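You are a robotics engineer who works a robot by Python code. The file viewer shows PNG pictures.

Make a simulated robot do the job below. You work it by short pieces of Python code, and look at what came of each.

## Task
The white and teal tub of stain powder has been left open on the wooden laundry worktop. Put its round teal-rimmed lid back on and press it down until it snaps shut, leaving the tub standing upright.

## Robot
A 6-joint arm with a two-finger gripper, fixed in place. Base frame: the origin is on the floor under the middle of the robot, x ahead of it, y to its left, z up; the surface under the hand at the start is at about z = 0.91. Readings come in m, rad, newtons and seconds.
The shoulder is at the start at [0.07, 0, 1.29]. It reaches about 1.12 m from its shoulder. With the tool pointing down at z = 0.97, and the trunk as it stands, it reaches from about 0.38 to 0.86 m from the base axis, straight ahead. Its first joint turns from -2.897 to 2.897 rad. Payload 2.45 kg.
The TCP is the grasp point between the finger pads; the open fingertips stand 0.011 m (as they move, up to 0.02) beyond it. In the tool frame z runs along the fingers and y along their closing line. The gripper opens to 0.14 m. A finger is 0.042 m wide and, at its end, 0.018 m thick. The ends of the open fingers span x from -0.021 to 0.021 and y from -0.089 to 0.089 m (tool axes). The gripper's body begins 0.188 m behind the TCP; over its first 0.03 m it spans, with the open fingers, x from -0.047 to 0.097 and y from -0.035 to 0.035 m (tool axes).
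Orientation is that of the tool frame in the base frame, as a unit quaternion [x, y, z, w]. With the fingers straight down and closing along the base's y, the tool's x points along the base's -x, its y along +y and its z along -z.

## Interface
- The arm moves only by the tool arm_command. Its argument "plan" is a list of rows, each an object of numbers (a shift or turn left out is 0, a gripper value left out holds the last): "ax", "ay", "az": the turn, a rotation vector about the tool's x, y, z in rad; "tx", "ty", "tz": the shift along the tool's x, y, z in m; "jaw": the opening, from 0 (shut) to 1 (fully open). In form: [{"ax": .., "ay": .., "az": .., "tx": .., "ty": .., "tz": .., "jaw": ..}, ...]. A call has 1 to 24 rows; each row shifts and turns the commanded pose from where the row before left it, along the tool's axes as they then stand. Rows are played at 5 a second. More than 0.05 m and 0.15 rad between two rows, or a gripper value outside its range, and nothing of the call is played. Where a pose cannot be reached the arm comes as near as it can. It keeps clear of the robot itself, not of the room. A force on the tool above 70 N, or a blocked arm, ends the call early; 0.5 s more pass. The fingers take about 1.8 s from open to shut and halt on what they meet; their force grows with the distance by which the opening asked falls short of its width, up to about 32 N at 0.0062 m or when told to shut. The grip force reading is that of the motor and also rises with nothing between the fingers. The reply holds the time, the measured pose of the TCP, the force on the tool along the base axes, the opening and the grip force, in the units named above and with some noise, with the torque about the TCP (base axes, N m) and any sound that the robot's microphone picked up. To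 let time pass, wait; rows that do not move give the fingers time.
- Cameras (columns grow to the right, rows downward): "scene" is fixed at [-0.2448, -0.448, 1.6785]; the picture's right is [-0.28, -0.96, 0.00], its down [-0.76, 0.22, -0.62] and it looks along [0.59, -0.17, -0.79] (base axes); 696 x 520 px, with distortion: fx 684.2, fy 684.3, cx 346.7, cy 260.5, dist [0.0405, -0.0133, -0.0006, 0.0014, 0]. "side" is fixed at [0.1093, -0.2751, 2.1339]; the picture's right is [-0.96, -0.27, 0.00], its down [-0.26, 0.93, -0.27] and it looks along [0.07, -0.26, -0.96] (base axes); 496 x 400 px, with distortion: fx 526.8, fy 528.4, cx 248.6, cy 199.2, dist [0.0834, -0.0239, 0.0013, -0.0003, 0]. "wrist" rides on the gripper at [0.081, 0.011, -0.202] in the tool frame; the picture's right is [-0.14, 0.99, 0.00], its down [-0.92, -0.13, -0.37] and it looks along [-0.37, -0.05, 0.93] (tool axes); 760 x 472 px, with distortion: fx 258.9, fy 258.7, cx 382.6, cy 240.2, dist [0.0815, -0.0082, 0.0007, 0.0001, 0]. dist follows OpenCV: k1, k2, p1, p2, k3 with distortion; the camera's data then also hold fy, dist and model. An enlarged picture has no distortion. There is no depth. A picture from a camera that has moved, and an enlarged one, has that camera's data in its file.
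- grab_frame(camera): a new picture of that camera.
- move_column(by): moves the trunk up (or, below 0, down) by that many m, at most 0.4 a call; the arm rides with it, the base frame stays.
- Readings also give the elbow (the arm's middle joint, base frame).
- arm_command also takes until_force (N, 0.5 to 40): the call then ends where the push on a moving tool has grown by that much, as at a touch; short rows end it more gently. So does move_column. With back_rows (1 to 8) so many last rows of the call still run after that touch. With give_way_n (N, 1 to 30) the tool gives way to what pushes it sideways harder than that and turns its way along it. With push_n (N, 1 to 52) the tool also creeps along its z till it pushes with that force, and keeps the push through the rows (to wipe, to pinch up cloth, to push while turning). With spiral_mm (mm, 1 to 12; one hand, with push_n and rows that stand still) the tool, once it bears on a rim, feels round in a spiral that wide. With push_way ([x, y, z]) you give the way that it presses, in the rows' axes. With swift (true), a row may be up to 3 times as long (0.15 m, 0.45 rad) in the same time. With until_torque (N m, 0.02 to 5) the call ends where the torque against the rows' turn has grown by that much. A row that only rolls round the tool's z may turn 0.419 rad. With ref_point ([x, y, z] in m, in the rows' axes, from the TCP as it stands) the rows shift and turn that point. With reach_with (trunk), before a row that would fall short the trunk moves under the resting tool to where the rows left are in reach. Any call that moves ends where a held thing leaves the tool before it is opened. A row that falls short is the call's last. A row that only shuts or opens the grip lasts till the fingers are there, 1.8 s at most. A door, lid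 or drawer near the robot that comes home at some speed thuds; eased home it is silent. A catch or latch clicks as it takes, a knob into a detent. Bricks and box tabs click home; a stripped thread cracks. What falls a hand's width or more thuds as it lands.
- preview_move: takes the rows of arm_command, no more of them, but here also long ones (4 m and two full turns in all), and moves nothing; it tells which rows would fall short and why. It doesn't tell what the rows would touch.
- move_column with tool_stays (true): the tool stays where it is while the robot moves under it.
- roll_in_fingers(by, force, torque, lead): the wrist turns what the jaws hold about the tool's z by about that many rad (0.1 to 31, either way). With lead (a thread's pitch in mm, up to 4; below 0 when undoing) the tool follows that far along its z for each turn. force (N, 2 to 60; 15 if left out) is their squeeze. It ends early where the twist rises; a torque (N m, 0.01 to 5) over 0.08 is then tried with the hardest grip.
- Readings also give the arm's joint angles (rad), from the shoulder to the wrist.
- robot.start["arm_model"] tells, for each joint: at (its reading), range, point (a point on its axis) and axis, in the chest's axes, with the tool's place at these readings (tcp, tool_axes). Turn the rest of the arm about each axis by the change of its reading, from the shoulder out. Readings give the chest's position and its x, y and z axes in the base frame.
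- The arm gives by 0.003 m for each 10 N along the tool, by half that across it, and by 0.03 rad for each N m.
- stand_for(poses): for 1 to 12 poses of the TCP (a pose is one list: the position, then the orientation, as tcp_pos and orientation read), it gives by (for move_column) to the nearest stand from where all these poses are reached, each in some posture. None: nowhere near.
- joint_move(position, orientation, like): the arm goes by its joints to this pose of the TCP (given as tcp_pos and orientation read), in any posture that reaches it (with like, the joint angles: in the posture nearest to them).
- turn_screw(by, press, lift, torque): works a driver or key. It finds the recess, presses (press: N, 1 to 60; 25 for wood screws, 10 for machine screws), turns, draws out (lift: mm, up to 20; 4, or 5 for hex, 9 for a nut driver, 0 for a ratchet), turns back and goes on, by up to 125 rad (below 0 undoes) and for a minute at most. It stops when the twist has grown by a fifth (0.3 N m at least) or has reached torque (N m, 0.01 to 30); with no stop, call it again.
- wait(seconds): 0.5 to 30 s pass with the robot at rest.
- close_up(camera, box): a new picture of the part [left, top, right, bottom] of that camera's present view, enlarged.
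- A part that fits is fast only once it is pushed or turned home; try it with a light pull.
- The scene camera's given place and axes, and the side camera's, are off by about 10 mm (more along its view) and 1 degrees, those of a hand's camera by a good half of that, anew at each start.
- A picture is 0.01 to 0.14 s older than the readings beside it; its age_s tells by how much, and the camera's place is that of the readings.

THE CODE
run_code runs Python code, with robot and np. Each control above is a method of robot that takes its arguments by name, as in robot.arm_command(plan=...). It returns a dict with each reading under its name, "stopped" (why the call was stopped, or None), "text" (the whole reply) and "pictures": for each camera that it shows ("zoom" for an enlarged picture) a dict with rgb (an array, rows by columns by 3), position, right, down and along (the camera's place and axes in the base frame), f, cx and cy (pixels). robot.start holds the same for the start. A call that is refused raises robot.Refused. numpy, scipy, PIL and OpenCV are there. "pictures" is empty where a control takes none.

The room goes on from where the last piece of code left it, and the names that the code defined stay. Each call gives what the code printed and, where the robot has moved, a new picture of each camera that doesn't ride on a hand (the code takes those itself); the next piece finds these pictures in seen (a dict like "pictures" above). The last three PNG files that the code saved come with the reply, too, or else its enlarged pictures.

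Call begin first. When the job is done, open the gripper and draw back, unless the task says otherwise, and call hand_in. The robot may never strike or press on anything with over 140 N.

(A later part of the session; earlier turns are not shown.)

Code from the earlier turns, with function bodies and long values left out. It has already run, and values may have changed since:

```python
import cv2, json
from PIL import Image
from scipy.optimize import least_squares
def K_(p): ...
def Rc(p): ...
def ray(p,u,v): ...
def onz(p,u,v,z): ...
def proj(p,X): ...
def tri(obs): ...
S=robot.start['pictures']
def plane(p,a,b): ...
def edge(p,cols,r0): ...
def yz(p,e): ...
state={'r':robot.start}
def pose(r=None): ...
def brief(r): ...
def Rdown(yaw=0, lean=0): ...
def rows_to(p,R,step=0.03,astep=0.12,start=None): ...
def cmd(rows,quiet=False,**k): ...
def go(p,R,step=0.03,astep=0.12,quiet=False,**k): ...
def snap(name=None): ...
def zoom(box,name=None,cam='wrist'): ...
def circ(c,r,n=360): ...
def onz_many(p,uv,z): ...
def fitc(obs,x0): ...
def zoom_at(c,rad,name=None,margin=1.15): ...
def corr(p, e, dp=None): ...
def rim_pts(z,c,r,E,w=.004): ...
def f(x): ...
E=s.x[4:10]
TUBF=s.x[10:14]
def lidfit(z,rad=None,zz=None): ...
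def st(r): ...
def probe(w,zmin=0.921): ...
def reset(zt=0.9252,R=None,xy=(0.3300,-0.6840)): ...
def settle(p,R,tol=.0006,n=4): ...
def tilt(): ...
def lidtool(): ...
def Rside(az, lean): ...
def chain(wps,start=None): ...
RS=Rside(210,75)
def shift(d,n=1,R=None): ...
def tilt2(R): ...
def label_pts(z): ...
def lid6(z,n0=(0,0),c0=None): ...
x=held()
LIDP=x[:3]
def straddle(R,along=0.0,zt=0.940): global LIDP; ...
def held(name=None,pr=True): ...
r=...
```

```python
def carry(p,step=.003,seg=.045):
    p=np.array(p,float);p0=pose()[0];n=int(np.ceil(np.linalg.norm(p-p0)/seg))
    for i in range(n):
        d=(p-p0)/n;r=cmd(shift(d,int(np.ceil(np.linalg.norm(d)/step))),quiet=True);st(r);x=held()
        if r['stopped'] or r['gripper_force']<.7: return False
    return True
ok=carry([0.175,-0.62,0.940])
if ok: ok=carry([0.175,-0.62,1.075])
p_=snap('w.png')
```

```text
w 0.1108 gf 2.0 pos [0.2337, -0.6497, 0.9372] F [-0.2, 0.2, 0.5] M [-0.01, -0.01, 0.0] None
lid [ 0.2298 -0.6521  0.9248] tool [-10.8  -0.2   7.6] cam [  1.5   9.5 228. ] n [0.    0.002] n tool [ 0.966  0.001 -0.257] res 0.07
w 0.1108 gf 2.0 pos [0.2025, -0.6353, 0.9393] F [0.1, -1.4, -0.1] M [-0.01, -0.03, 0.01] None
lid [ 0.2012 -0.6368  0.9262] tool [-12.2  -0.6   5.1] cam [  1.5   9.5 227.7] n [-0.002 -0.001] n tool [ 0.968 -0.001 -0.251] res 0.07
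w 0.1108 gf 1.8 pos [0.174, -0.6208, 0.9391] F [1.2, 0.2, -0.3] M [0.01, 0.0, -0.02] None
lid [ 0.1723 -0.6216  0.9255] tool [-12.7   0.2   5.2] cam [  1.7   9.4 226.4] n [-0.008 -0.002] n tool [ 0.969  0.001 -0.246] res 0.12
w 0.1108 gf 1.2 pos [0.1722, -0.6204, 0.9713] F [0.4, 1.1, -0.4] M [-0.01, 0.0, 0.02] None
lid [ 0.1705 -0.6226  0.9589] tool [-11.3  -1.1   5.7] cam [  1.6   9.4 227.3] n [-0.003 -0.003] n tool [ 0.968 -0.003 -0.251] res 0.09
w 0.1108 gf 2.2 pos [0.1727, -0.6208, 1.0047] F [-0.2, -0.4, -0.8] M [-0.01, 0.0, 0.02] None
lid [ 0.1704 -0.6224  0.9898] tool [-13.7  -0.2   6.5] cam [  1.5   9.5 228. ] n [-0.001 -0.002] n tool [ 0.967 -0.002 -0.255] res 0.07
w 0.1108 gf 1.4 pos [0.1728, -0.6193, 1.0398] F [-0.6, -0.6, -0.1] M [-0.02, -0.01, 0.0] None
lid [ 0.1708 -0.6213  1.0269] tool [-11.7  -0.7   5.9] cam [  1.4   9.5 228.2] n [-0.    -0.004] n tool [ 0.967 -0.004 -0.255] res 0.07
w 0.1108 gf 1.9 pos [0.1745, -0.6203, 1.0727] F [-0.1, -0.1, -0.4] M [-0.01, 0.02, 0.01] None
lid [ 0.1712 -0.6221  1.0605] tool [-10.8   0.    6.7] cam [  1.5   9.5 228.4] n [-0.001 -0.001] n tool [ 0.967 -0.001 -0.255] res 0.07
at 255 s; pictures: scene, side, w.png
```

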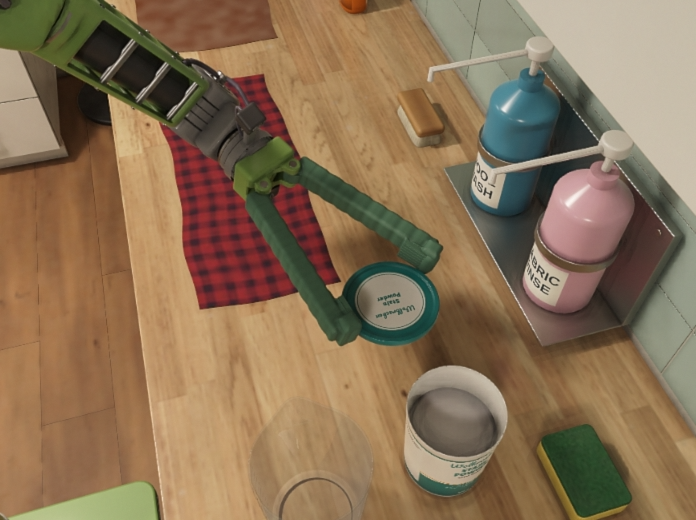

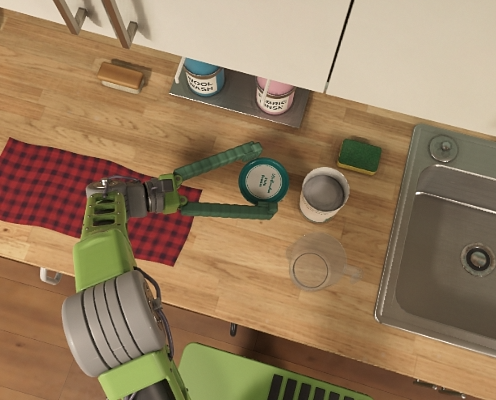

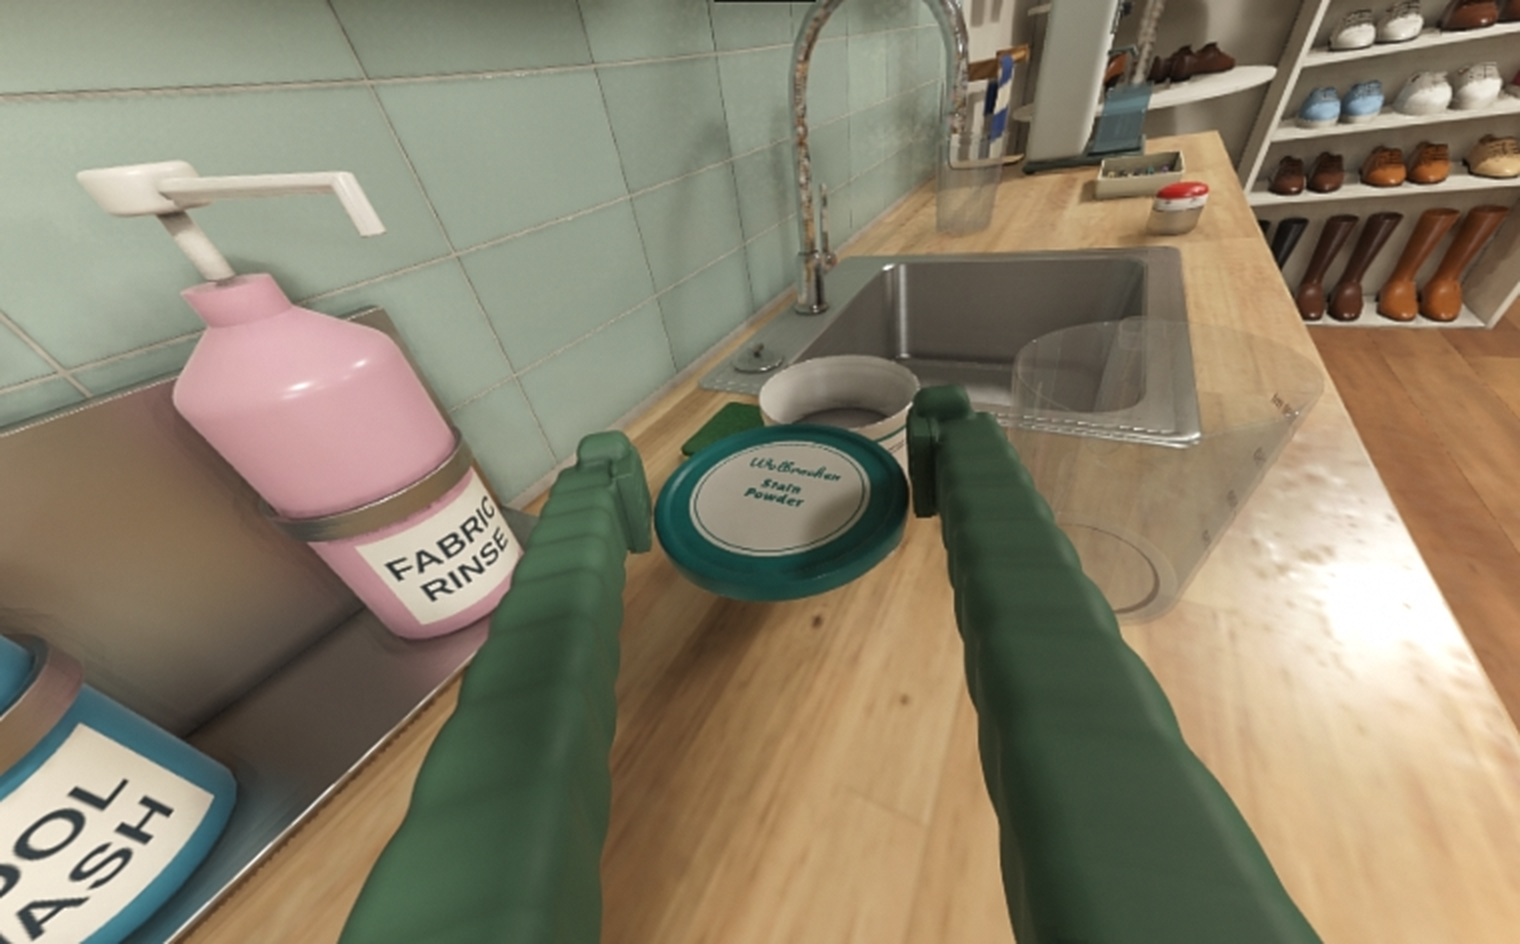

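```python
def overlay(z,circles,name):
    im=z['rgb'].copy()
    for c,rad,col in circles:
        for u in proj(corr(z,E),circ(c,rad,72)): cv2.circle(im,(int(round(u[0]*8)),int(round(u[1]*8))),8,col,-1,cv2.LINE_AA,3)
    Image.fromarray(im).save(name)
zt_=zoom_at(TUBF[:3],.06);overlay(zt_,[(TUBF[:3],TUBF[3],(255,0,0))],'z0.png')
sc_tub=zoom([390,340,530,500],cam='scene');sd_tub=zoom([285,150,365,230],cam='side')
x=held();p=pose()[0]
ok=carry(p+np.r_[TUBF[:2]-x[:2],0])
x=held();z=zoom_at(TUBF[:3]+[0,0,.003],.085);overlay(z,[(TUBF[:3],TUBF[3],(255,0,0))],'z1.png')
zoom([390,340,530,500],'z2.png',cam='scene');
```

```text
lid [ 0.1714 -0.622   1.0607] tool [-10.7   0.1   6.5] cam [  1.5   9.5 228.1] n [-0.002 -0.001] n tool [ 0.967 -0.    -0.255] res 0.07
w 0.1108 gf 1.6 pos [0.1405, -0.6265, 1.0732] F [-1.4, 0.5, 0.5] M [-0.03, -0.05, 0.0] None
lid [ 0.1381 -0.6278  1.059 ] tool [-13.1   0.1   6.3] cam [  1.5   9.5 228.4] n [-0.    -0.002] n tool [ 0.968 -0.002 -0.253] res 0.08
w 0.1108 gf 2.0 pos [0.1077, -0.6327, 1.0725] F [-0.1, -0.5, 0.0] M [-0.03, -0.03, 0.01] None
lid [ 0.1036 -0.6361  1.0608] tool [-10.   -0.9   8.1] cam [  1.5   9.5 228.3] n [ 0.001 -0.003] n tool [ 0.967 -0.003 -0.253] res 0.06
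w 0.1108 gf 2.0 pos [0.0738, -0.6396, 1.0729] F [0.4, 0.3, 0.7] M [0.01, 0.01, 0.0] None
lid [ 0.0715 -0.6408  1.0601] tool [-11.8   0.1   5.7] cam [  1.5   9.5 228.3] n [-0.002 -0.004] n tool [ 0.968 -0.002 -0.25 ] res 0.07
w 0.1108 gf 1.7 pos [0.0407, -0.6478, 1.074] F [0.1, -0.7, -0.3] M [0.0, -0.03, 0.01] None
lid [ 0.0373 -0.6491  1.0599] tool [-12.7   0.6   7. ] cam [  1.5   9.5 228.3] n [-0.002 -0.002] n tool [ 0.968 -0.001 -0.251] res 0.07
lid [ 0.0374 -0.649   1.06  ] tool [-12.7   0.6   6.9] cam [  1.5   9.5 228.1] n [-0.003 -0.002] n tool [ 0.968 -0.001 -0.251] res 0.08
at 265 s; pictures: scene, side, z0.png, z1.png, z2.png
```

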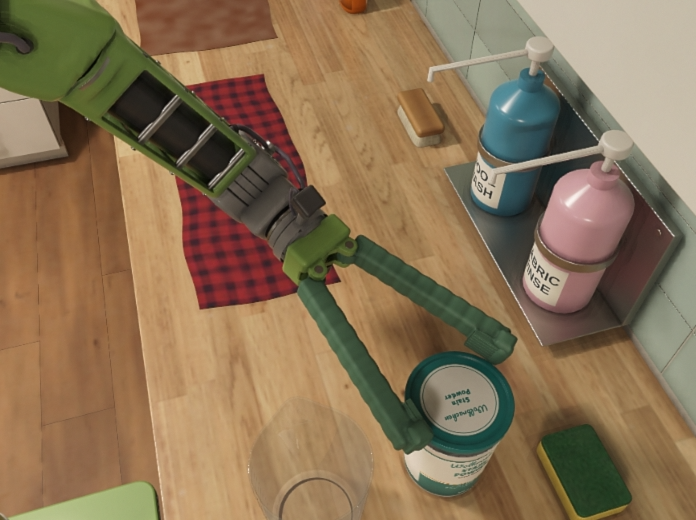

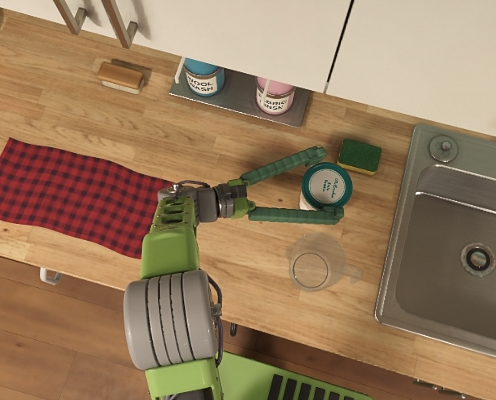

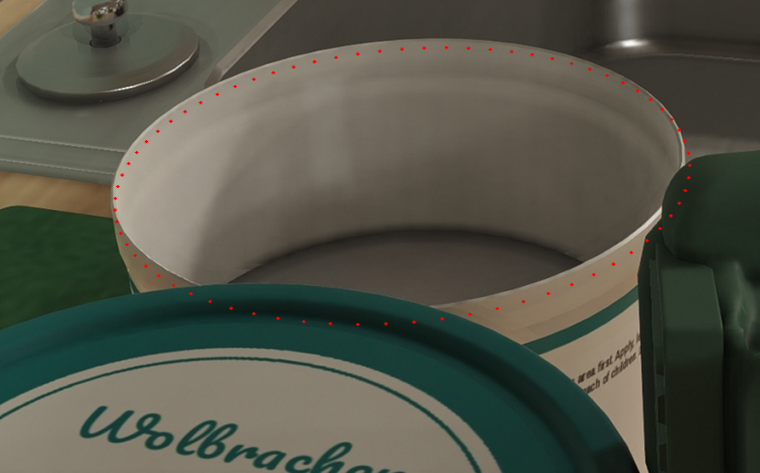

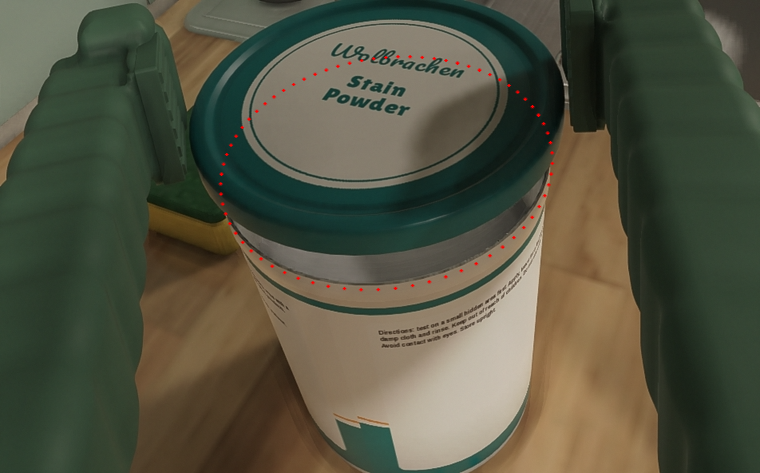

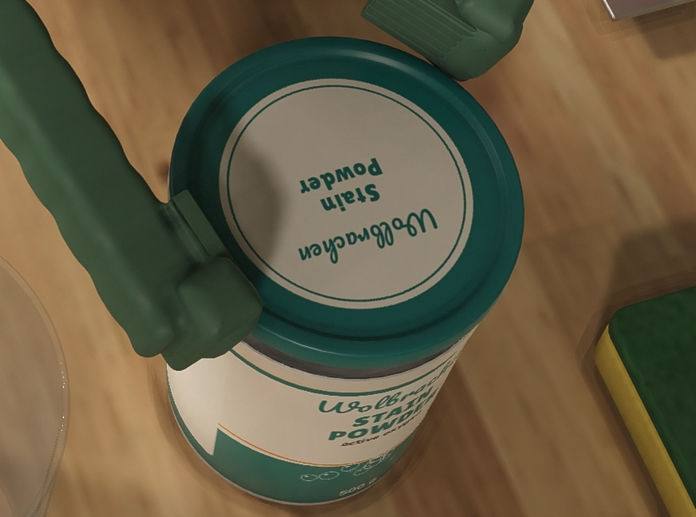

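```python
E0=np.zeros(6)
def fit_on(p,uv,z):
    P=onz_many(p,uv,z)[:,:2]
    s=least_squares(lambda x:(np.linalg.norm(P-x[:2],axis=1)-x[2])*1000,np.r_[P.mean(0),.045],loss='cauchy',f_scale=.25,x_scale=.001)
    return s.x,np.median(np.abs(s.fun))
ref={}
ims=[]
for nm,z,seed in (('scene',sc_tub,None),('side',sd_tub,None)):
    u={'scene':(457,411),'side':(325.5,189)}[nm];c=onz(S[nm],*u,TUBF[2])
    for w in (.006,.003,.002):
        uv=rim_pts(z,c,TUBF[3],E0,w);x,e=fit_on(z,uv,TUBF[2]);c=np.r_[x[:2],TUBF[2]]
    print(nm,x.round(4),e,len(uv));ref[nm]=x
    im=z['rgb'].copy()
    for q in proj(z,circ(c,x[2],72)): cv2.circle(im,(int(q[0]*8),int(q[1]*8)),8,(255,0,0),-1,cv2.LINE_AA,3)
    ims.append(cv2.resize(im,(696,520)))
def lid_fixed(show=False):
    obs=[]
    for nm,box in (('scene',[390,340,530,500]),('side',[285,150,365,230])):
        z=zoom(box,cam=nm);uv=label_pts(z)[0];x,e=fit_on(z,uv,TUBF[2]+.01)
        c=np.r_[x[:2],TUBF[2]+.01];d=c-z['position'];d/=np.linalg.norm(d)
        obs.append((c-np.r_[ref[nm][:2],TUBF[2]],d))
        print(' ',nm,'r',x[2].round(4),'res',round(e,2),end='')
        if show:
            im=z['rgb'].copy()
            for q in proj(z,circ(c,x[2],72)): cv2.circle(im,(int(q[0]*8),int(q[1]*8)),8,(255,0,0),-1,cv2.LINE_AA,3)
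            ims.append(cv2.resize(im,(696,520)))
    A=sum(np.eye(3)-np.outer(d,d) for c,d in obs);bb=sum((np.eye(3)-np.outer(d,d))@c for c,d in obs)
    X=np.linalg.solve(A,bb);print('  lid - rim (mm)',(X*1000).round(1),'miss',[round(1000*np.linalg.norm(np.cross(X-c,d)),2) for c,d in obs]);return X
lid_fixed(True)
Image.fromarray(np.vstack([np.hstack(ims[:2]),np.hstack(ims[2:])])).save('z1.png')
uvw=np.array([(112,207),(135,140),(200,91),(300,55),(430,38),(560,54),(650,95),(687,150),(655,218),(560,273),(470,300),(125,245),(165,280)],float)
for zz in (1.032,1.034,1.036,1.038): print(zz,fit_on(corr(zt_,E),uvw,zz))
```

```text
scene [ 0.0241 -0.6426  0.0507] 0.08065224560784706 99
side [ 0.0396 -0.6434  0.0513] 0.14383317137885848 83
  scene r 0.0395 res 0.11  side r 0.0393 res 0.1  lid - rim (mm) [ 0.5  0.2 23.7] miss [np.float64(0.19), np.float64(0.19)]
1.032 (array([ 0.02885632, -0.65368163,  0.05285158]), np.float64(0.1560366601834895))
1.034 (array([ 0.03305111, -0.6521045 ,  0.05263602]), np.float64(0.4997947921993248))
1.036 (array([ 0.03584873, -0.65065176,  0.05158995]), np.float64(0.15554512309139124))
1.038 (array([ 0.03934497, -0.64913682,  0.05095914]), np.float64(0.15532457684781092))
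at 265 s; pictures: z1.png
```

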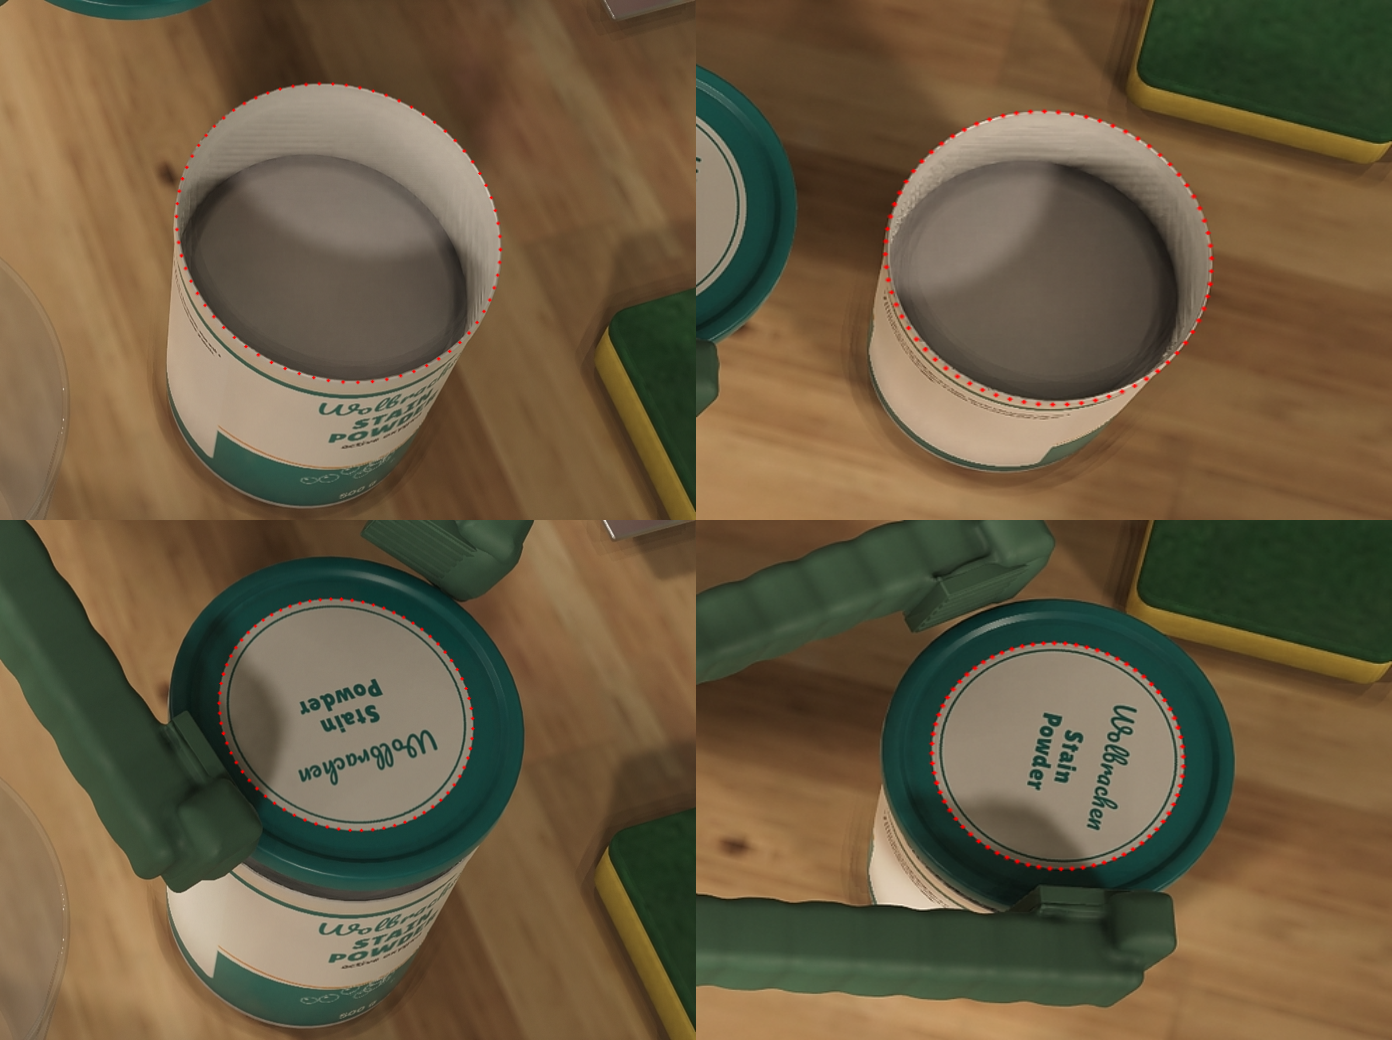

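```python
r=cmd(shift([-.0007,-.0004,-.012],8),quiet=True);st(r)
for i in range(4):
    x=held();X=lid_fixed()
    err=(X[:2]*2+(x[:2]-np.array([.036,-.6503])))/3
    print('err',(err*1000).round(1))
    if np.linalg.norm(err)<.0006 or i==3: break
    r=cmd(shift([-err[0]*.8,-err[1]*.8,(.0118-X[2])*.5],2),quiet=True);st(r)
zoom_at(TUBF[:3]+[0,0,.003],.075,'z1.png');zoom([390,340,530,500],'z2.png',cam='scene');
```

```text
w 0.1108 gf 1.5 pos [0.0395, -0.6491, 1.0622] F [0.2, 0.8, -0.1] M [-0.04, -0.01, 0.01] None
lid [ 0.0358 -0.6498  1.048 ] tool [-12.8   1.3   7. ] cam [  1.5   9.5 228.4] n [-0.002 -0.002] n tool [ 0.968 -0.    -0.252] res 0.07
  scene r 0.0388 res 0.12  side r 0.0389 res 0.1  lid - rim (mm) [-0.5 -0.5 12.7] miss [np.float64(0.2), np.float64(0.2)]
err [-0.4 -0.1]
at 267 s; pictures: scene, side, z1.png, z2.png
```

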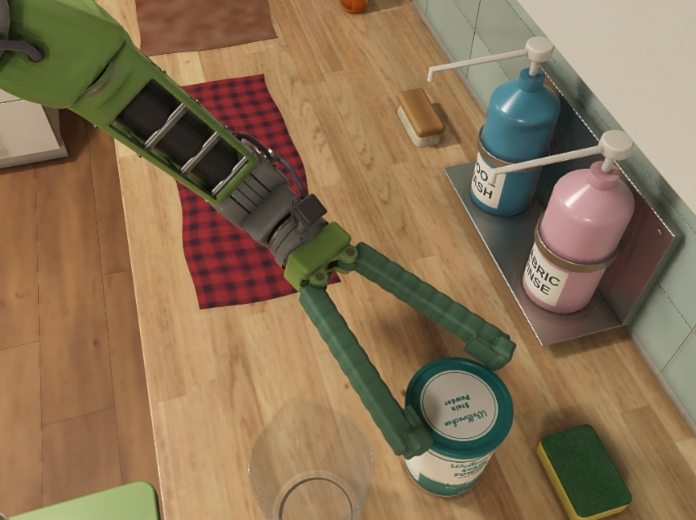

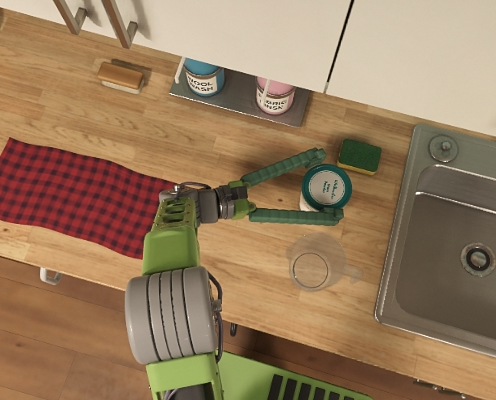

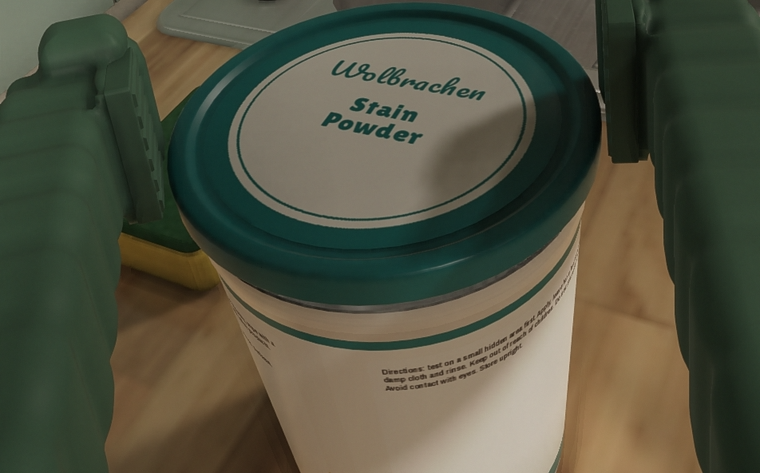

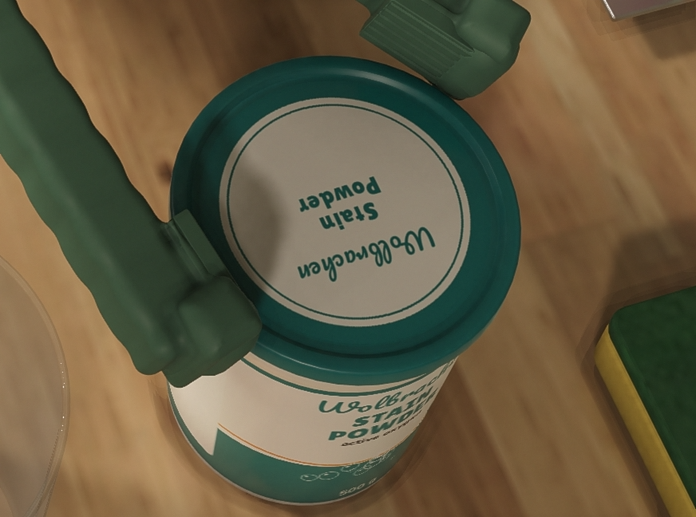

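```python
for i in range(4):
    r=cmd(shift([.0001,0,-.003],4),quiet=True,until_force=2);st(r)
    if 'sound' in r['text'].lower(): print(r['text'])
    x=held();X=lid_fixed()
    if r['stopped']: break
zoom_at(TUBF[:3]+[0,0,.003],.075,'z1.png');zoom([390,340,530,500],'z2.png',cam='scene');
```

```text
w 0.1108 gf 2.0 pos [0.0394, -0.6475, 1.0589] F [0.7, -0.7, -0.2] M [0.0, 0.02, -0.03] None
lid [ 0.0368 -0.6502  1.0461] tool [-11.5  -1.    6.8] cam [  1.5   9.5 228.3] n [-0.002 -0.002] n tool [ 0.967 -0.001 -0.254] res 0.08
  scene r 0.0387 res 0.09  side r 0.0388 res 0.11  lid - rim (mm) [-0.2  0.3  9.4] miss [np.float64(0.22), np.float64(0.22)]
w 0.1108 gf 1.4 pos [0.0394, -0.6473, 1.0554] F [0.0, -0.1, -0.9] M [-0.02, 0.03, -0.01] None
lid [ 0.0374 -0.6496  1.0424] tool [-11.8  -1.    6.2] cam [  1.5   9.5 228.3] n [-0.003 -0.004] n tool [ 0.968 -0.002 -0.252] res 0.07
  scene r 0.0384 res 0.12  side r 0.0386 res 0.1  lid - rim (mm) [ 0.  -0.   6.1] miss [np.float64(0.22), np.float64(0.22)]
w 0.1108 gf 1.3 pos [0.0405, -0.6479, 1.0533] F [0.6, -0.5, -0.8] M [-0.02, -0.01, -0.02] None
lid [ 0.0372 -0.6486  1.0403] tool [-11.7   1.1   6.4] cam [  1.5   9.5 228.2] n [-0.003 -0.001] n tool [ 0.968 -0.    -0.253] res 0.08
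  scene r 0.0383 res 0.11  side r 0.0386 res 0.1  lid - rim (mm) [-0.1  0.2  3.3] miss [np.float64(0.22), np.float64(0.22)]
w 0.1108 gf 2.2 pos [0.04, -0.6472, 1.0506] F [0.3, -0.4, -0.1] M [-0.02, -0.03, 0.02] stopped in row 4: the force on the tool changed by as much as was asked; the commanded pose now lies on the row's line, as far along as the tool got
lid [ 0.0368 -0.6504  1.0376] tool [-11.5  -1.1   7.6] cam [  1.5   9.4 228.2] n [0.003 0.001] n tool [ 0.966 -0.001 -0.258] res 0.08
  scene r 0.0382 res 0.1  side r 0.0385 res 0.12  lid - rim (mm) [-0.4  0.2  1.5] miss [np.float64(0.21), np.float64(0.21)]
at 272 s; pictures: scene, side, z1.png, z2.png
```

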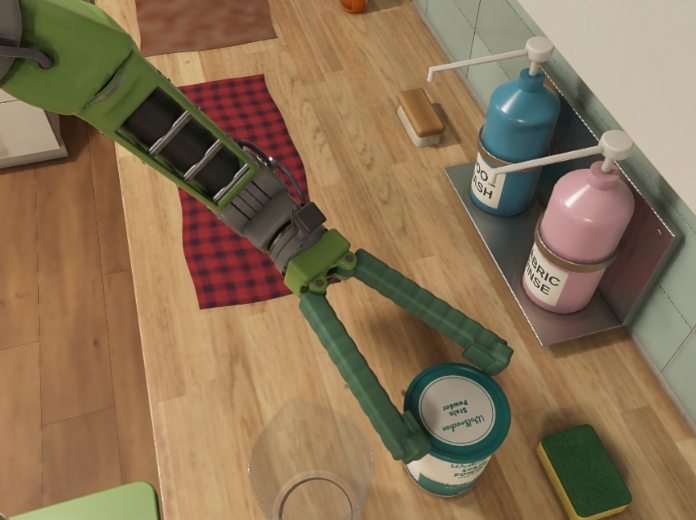

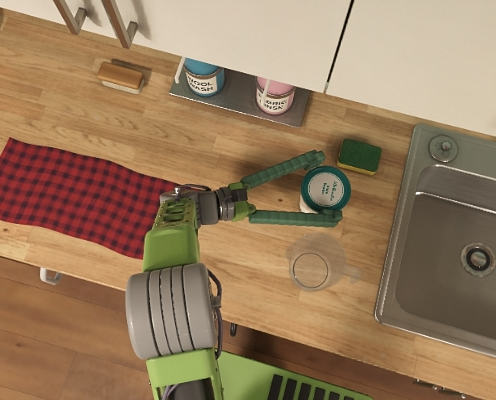

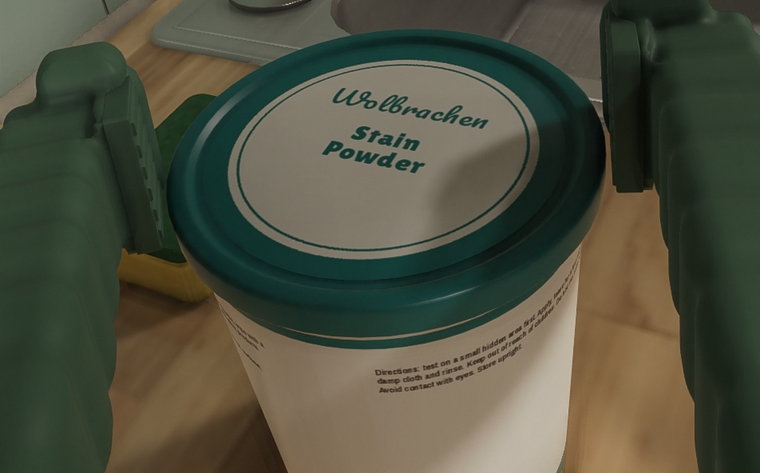

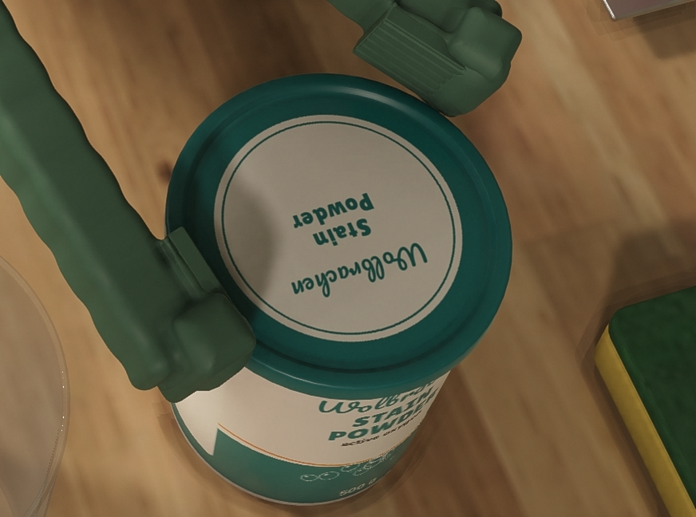

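```python
r=cmd([{'jaw':.124/0.14},{}]);lid_fixed()
r=cmd(shift([0,0,.04],8));X_rest=lid_fixed()
z_before=zoom_at(TUBF[:3]+[0,0,-.003],.065,'z1.png');sc_before=zoom([390,340,530,500],'z2.png',cam='scene')
wps=[([0.22,-0.58,1.09],RS),([0.25,-0.56,1.08],Rside(210,0)),([0.25,-0.56,1.075],Rdown()),([0.036,-0.65,1.075],Rdown()),([0.036,-0.65,1.045],Rdown())]
print(robot.preview_move(plan=chain(wps))['text'])
```

```text
t 272.8 stop None pos [0.04, -0.6472, 1.0506] q [-0.205, 0.765, -0.158, -0.589] F [0.0, -0.3, 0.3] M [0.0, 0.0, -0.03] w 0.1245 gf 0.1 elbow [0.214, -0.2971, 1.4559]
  scene r 0.0382 res 0.09  side r 0.0385 res 0.1  lid - rim (mm) [-0.3  0.2  1.5] miss [np.float64(0.22), np.float64(0.22)]
t 274.8 stop None pos [0.0415, -0.6465, 1.0914] q [-0.204, 0.766, -0.158, -0.588] F [0.5, 0.0, 0.3] M [0.01, -0.03, -0.01] w 0.1245 gf 0.1 elbow [0.2041, -0.2773, 1.4784]
  scene r 0.0382 res 0.11  side r 0.0385 res 0.11  lid - rim (mm) [-0.4  0.2  1.5] miss [np.float64(0.21), np.float64(0.21)]
every row is in reach
at 275 s; pictures: scene, side, z1.png, z2.png
```

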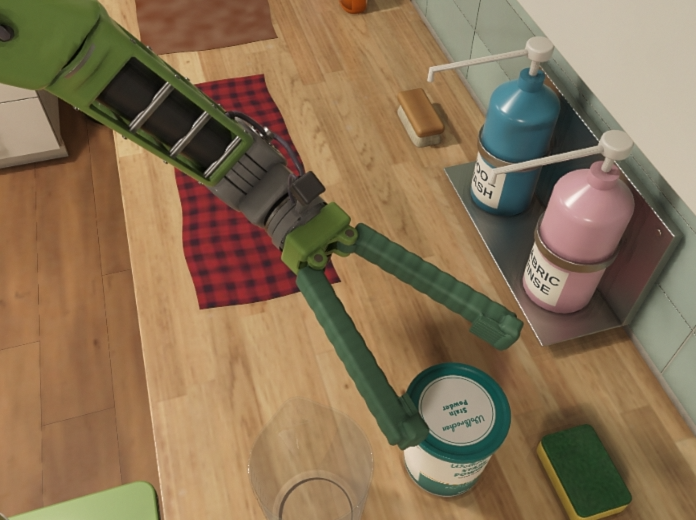

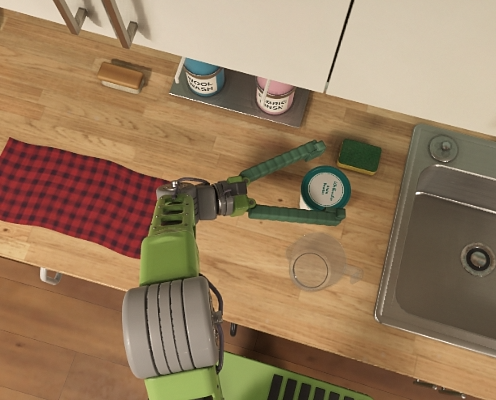

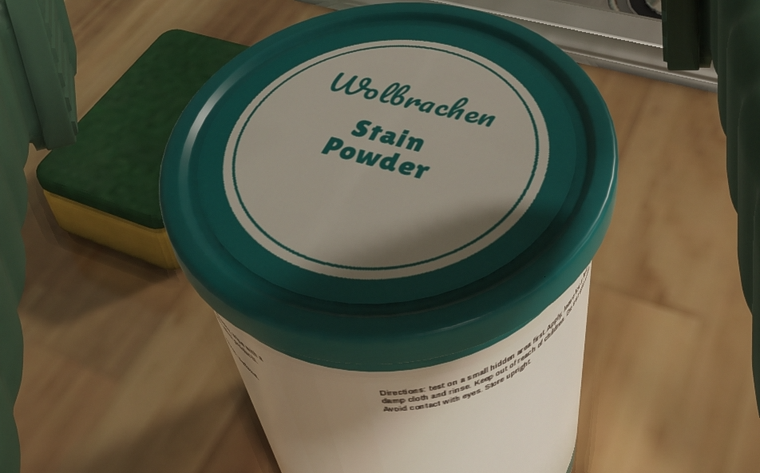

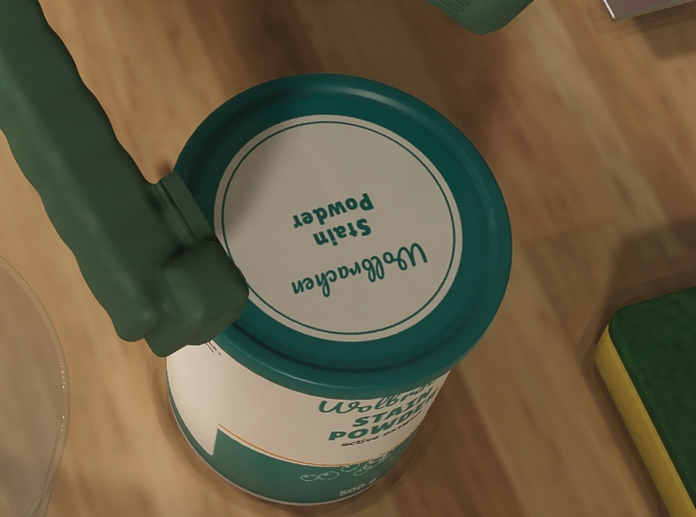

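```python
r=go([0.22,-0.59,1.09],RS,step=.02)
if not r['stopped']: r=cmd([{'jaw':.006/0.14}])
if not r['stopped']: r=go([0.25,-0.56,1.078],Rside(210,0),astep=.08)
if not r['stopped']: r=go([0.25,-0.56,1.078],Rdown(),astep=.12)
if not r['stopped']: r=go([0.15,-0.63,1.078],Rdown(),step=.02)
if not r['stopped']: r=go([0.0365,-0.650,1.074],Rdown(),step=.015)
print(r['chest position'])
zoom_at(TUBF[:3]+[0,0,.003],.075,'z1.png');zoom([390,340,530,500],'z2.png',cam='scene');
```

```text
t 277.2 stop None pos [0.2181, -0.5893, 1.089] q [-0.203, 0.765, -0.157, -0.59] F [-0.1, 0.0, -0.6] M [0.01, 0.0, -0.01] w 0.1245 gf 0.1 elbow [0.3008, -0.2403, 1.4486]
t 279.1 stop None pos [0.2164, -0.5904, 1.0895] q [-0.204, 0.765, -0.158, -0.59] F [-0.5, -1.1, -0.1] M [0.01, 0.0, -0.02] w 0.0057 gf 0.1 elbow [0.2986, -0.2417, 1.452]
t 283.0 stop None pos [0.2513, -0.56, 1.0778] q [-0.259, 0.966, -0.002, 0.005] F [1.2, -0.3, 0.3] M [0.02, 0.04, 0.02] w 0.0057 gf 0.1 elbow [0.1409, -0.219, 1.5428]
t 286.9 stop None pos [0.2506, -0.5572, 1.0775] q [0.706, 0.708, -0.003, -0.002] F [0.4, 0.5, 0.1] M [-0.01, -0.01, 0.01] w 0.0057 gf 0.1 elbow [0.1424, -0.2196, 1.546]
t 288.7 stop None pos [0.1503, -0.6298, 1.0765] q [0.707, 0.708, 0.002, -0.002] F [-0.1, -0.3, 0.2] M [0.01, 0.04, -0.01] w 0.0057 gf 0.0 elbow [0.1063, -0.2688, 1.5129]
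t 290.6 stop None pos [0.0358, -0.651, 1.0776] q [0.706, 0.708, -0.001, 0.002] F [0.5, -0.8, -0.5] M [-0.04, 0.02, 0.01] w 0.0057 gf 0.0 elbow [0.0518, -0.2824, 1.5028]
[0.0401, 0.0003, 1.1949]
at 291 s; pictures: scene, side, z1.png, z2.png
```

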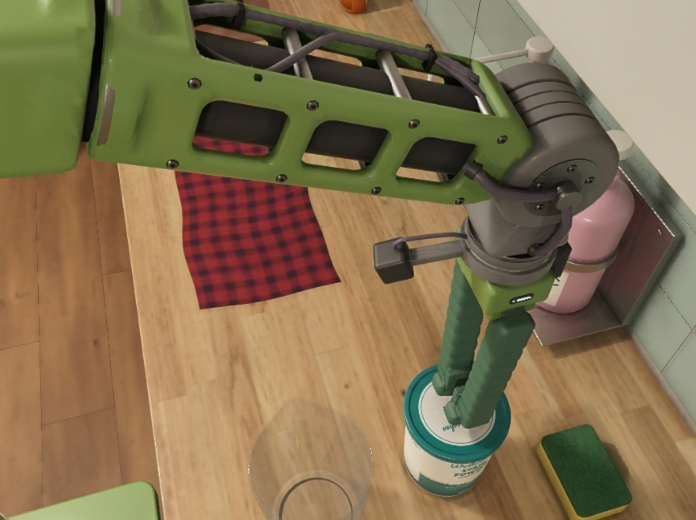

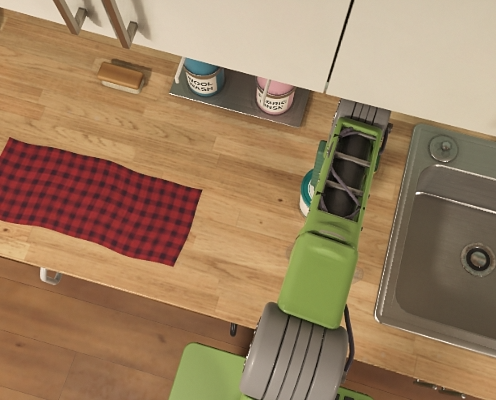

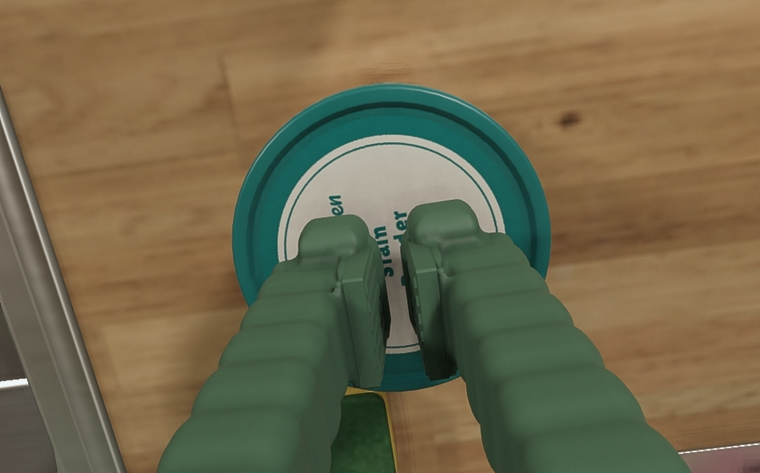

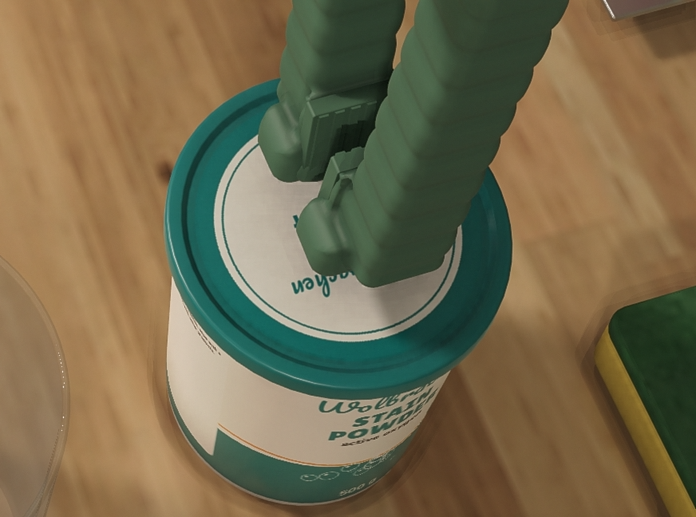

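```python
known=set(robot.start.keys())|{'mean force','joints allow a turn about the tool\'s z of'}
def extra(r):
    e={k:v for k,v in r.items() if k not in known}
    if e: print('   EXTRA',e)
    return e
r=cmd(shift([0,0,-.012],4),quiet=True);st(r)
r=cmd(shift([0,0,-.014],14),quiet=True,until_force=2);st(r);extra(r)
for i in range(12):
    r=cmd(shift([0,0,-.002],2)+[{},{}],quiet=True);st(r)
    e=extra(r)
    if e or r['stopped'] or r['contact_force'][2]>29: break
print(r['text'])
zoom([390,340,530,500],'z2.png',cam='scene');
```

```text
w 0.0057 gf 0.1 pos [0.0359, -0.6517, 1.0615] F [0.2, 0.6, -0.7] M [-0.01, 0.02, 0.01] None
w 0.0057 gf 0.0 pos [0.0359, -0.6531, 1.0572] F [0.0, 0.4, 0.1] M [-0.02, 0.02, -0.01] stopped in row 8: the force on the tool changed by as much as was asked; the commanded pose now lies on the row's line, as far along as the tool got
   EXTRA {'stopped in row 8': "the force on the tool changed by as much as was asked; the commanded pose now lies on the row's line, as far along as the tool got"}
w 0.0053 gf 0.4 pos [0.0361, -0.6515, 1.0588] F [-0.05, 0.94, 4.01] M [-0.01, 0.0, 0.01] None
w 0.0053 gf 0.4 pos [0.036, -0.6515, 1.0587] F [0.67, 0.41, 8.35] M [0.02, -0.03, -0.01] None
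w 0.0053 gf 0.5 pos [0.0361, -0.6515, 1.0586] F [0.32, 1.04, 12.19] M [0.05, -0.02, 0.01] None
w 0.0053 gf 0.6 pos [0.036, -0.6515, 1.0585] F [1.7, 0.05, 16.51] M [0.02, 0.0, 0.01] None
   EXTRA {'heard': 'snap'}
time_s: 297.5
tcp_pos: [0.036, -0.6515, 1.0585]
orientation: [0.707, 0.707, -0.003, 0.002]
contact_force: [2.0, 1.1, 16.3]
mean force: [1.7, 0.05, 16.51]
moment: [0.02, 0.0, 0.01]
gripper_width: 0.0053
gripper_force: 0.6
joint angles: [1.625, 0.656, 0.0, 1.344, 0.002, 1.136, -0.054]
elbow: [0.056, -0.2852, 1.4986]
joints allow a turn about the tool's z of: [2.967, -2.967]
trunk travel left (down, up): [-0.005, 0.225]
chest position: [0.0405, 0.0009, 1.1953]
chest axes: [[1.0, 0.0, -0.0001], [0.0, 1.0, -0.0009], [0.0001, 0.0009, 1.0]]
heard: snap
at 298 s; pictures: scene, side, z2.png
```

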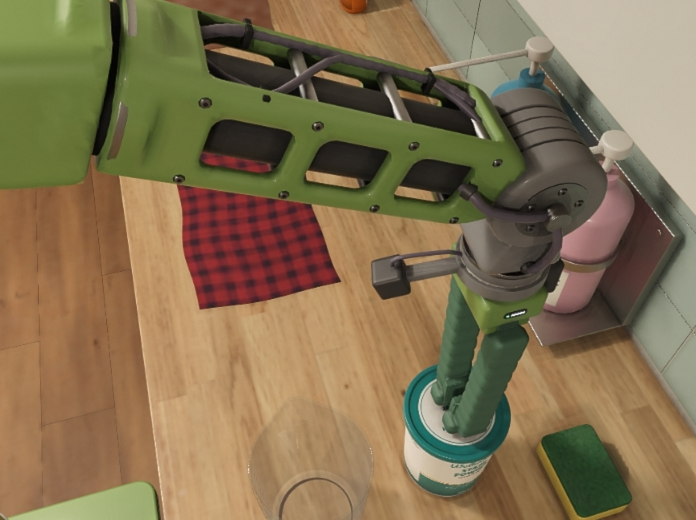

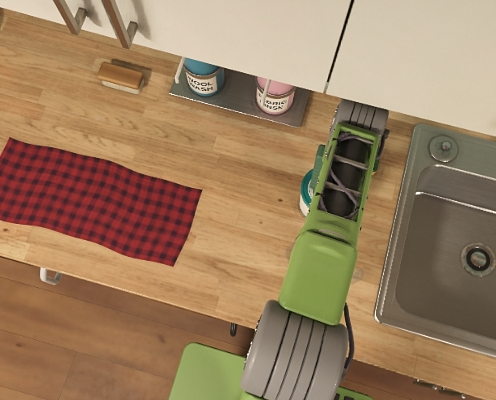

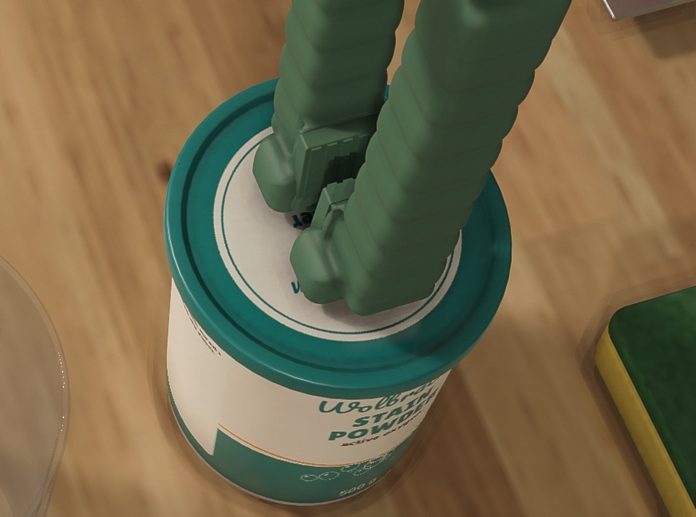

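```python
for i in range(2):
    r=cmd(shift([0,0,-.002],2)+[{},{}],quiet=True);st(r);extra(r)
r=cmd(shift([0,0,.030],10),quiet=True);st(r);extra(r)
r=go([0.15,-0.62,1.078],Rdown(),step=.02);extra(r)
r=go([0.26,-0.53,1.10],Rdown(),step=.02);extra(r)
r=cmd([{'jaw':1.0},{}]);extra(r)
r=robot.wait(seconds=2);state['r']=r;extra(r)
lid_fixed()
a=zoom([390,340,530,500],cam='scene');b_=zoom([270,130,400,300],'z2.png',cam='side')
Image.fromarray(np.hstack([sc_tub['rgb'],a['rgb']])).save('z1.png')
for nm in ('scene','side'):
    now=robot.grab_frame(camera=nm)['pictures'][nm]['rgb']
    if nm=='scene': Image.fromarray(np.hstack([S[nm]['rgb'],now])).save('z0.png')
```

```text
w 0.0053 gf 1.1 pos [0.0361, -0.6516, 1.0585] F [0.86, 1.3, 18.15] M [0.06, 0.0, 0.01] None
w 0.0053 gf 0.6 pos [0.0361, -0.6516, 1.0584] F [0.67, 2.31, 21.88] M [0.1, -0.02, -0.02] None
w 0.0059 gf 0.0 pos [0.0356, -0.6512, 1.0768] F [0.0, 0.7, 0.7] M [0.0, 0.01, 0.0] None
t 303.3 stop None pos [0.15, -0.6204, 1.0772] q [0.71, 0.705, -0.002, -0.003] F [-0.4, 0.3, -0.3] M [0.01, -0.04, 0.02] w 0.0059 gf 0.1 elbow [0.1049, -0.2578, 1.5215]
t 305.4 stop None pos [0.2616, -0.5308, 1.101] q [0.706, 0.708, 0.003, 0.001] F [0.2, 0.6, -0.8] M [0.0, 0.0, -0.01] w 0.0059 gf 0.1 elbow [0.1375, -0.1917, 1.5606]
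t 307.8 stop None pos [0.2612, -0.5308, 1.1011] q [0.706, 0.708, 0.003, 0.001] F [0.3, -0.6, 0.4] M [0.01, 0.05, -0.03] w 0.14 gf 0.1 elbow [0.1375, -0.1917, 1.5606]
  scene r 0.0381 res 0.09  side r 0.0384 res 0.1  lid - rim (mm) [ 0.  -0.2  1.9] miss [np.float64(0.22), np.float64(0.22)]
at 310 s; pictures: scene, side, z2.png, z1.png, z0.png
```

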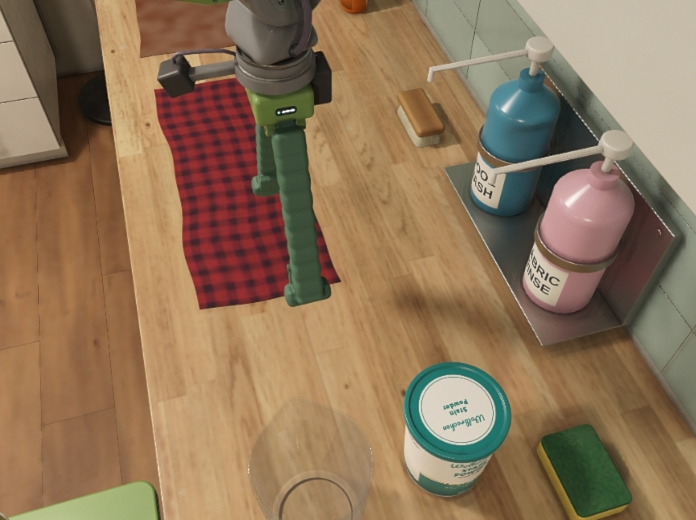

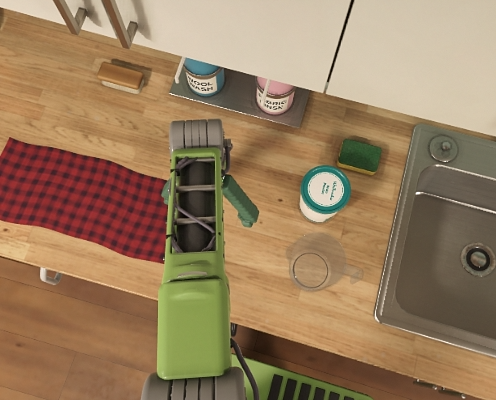

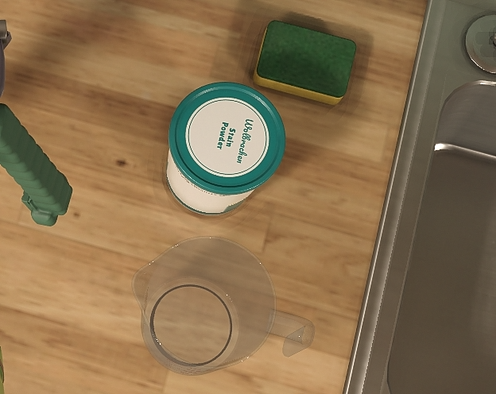

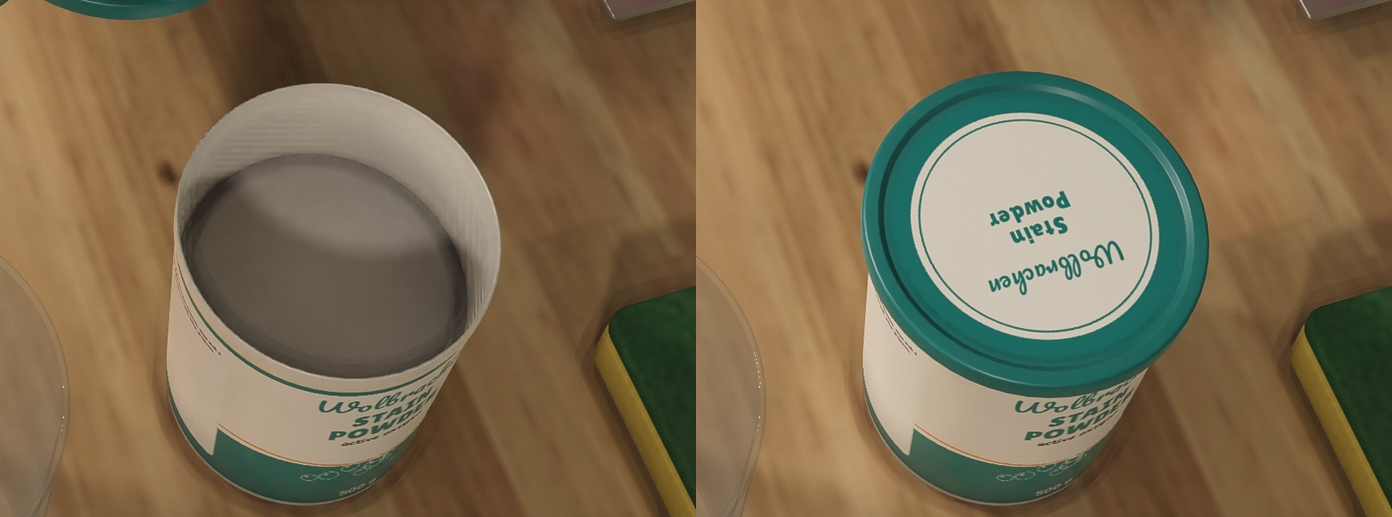

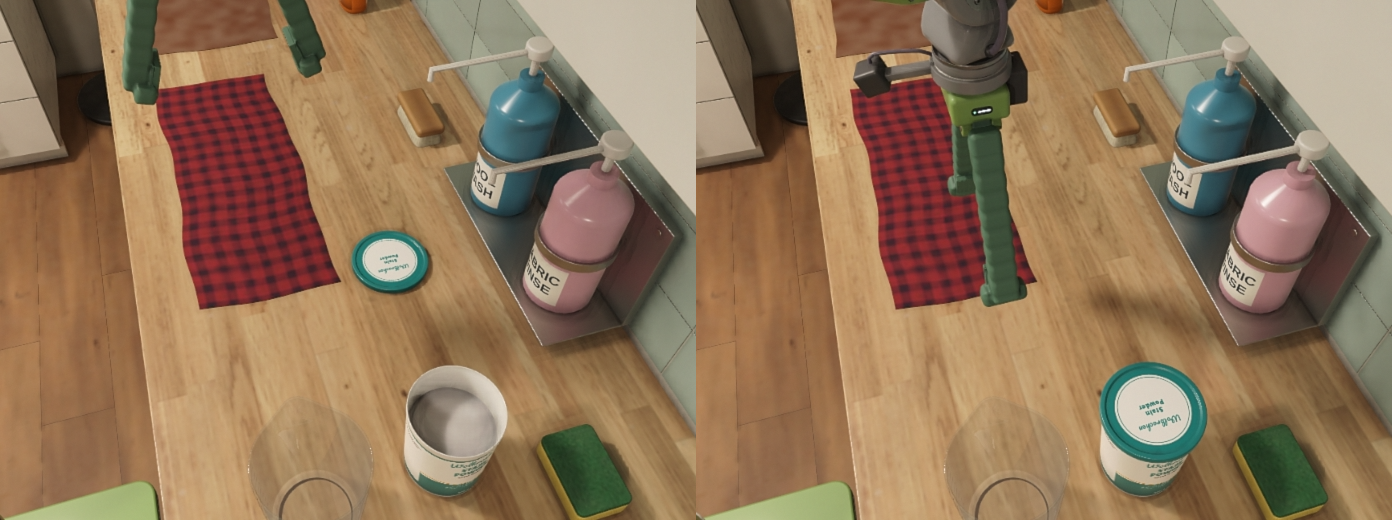

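Request:
hand_in()

```text
Handed in.
```

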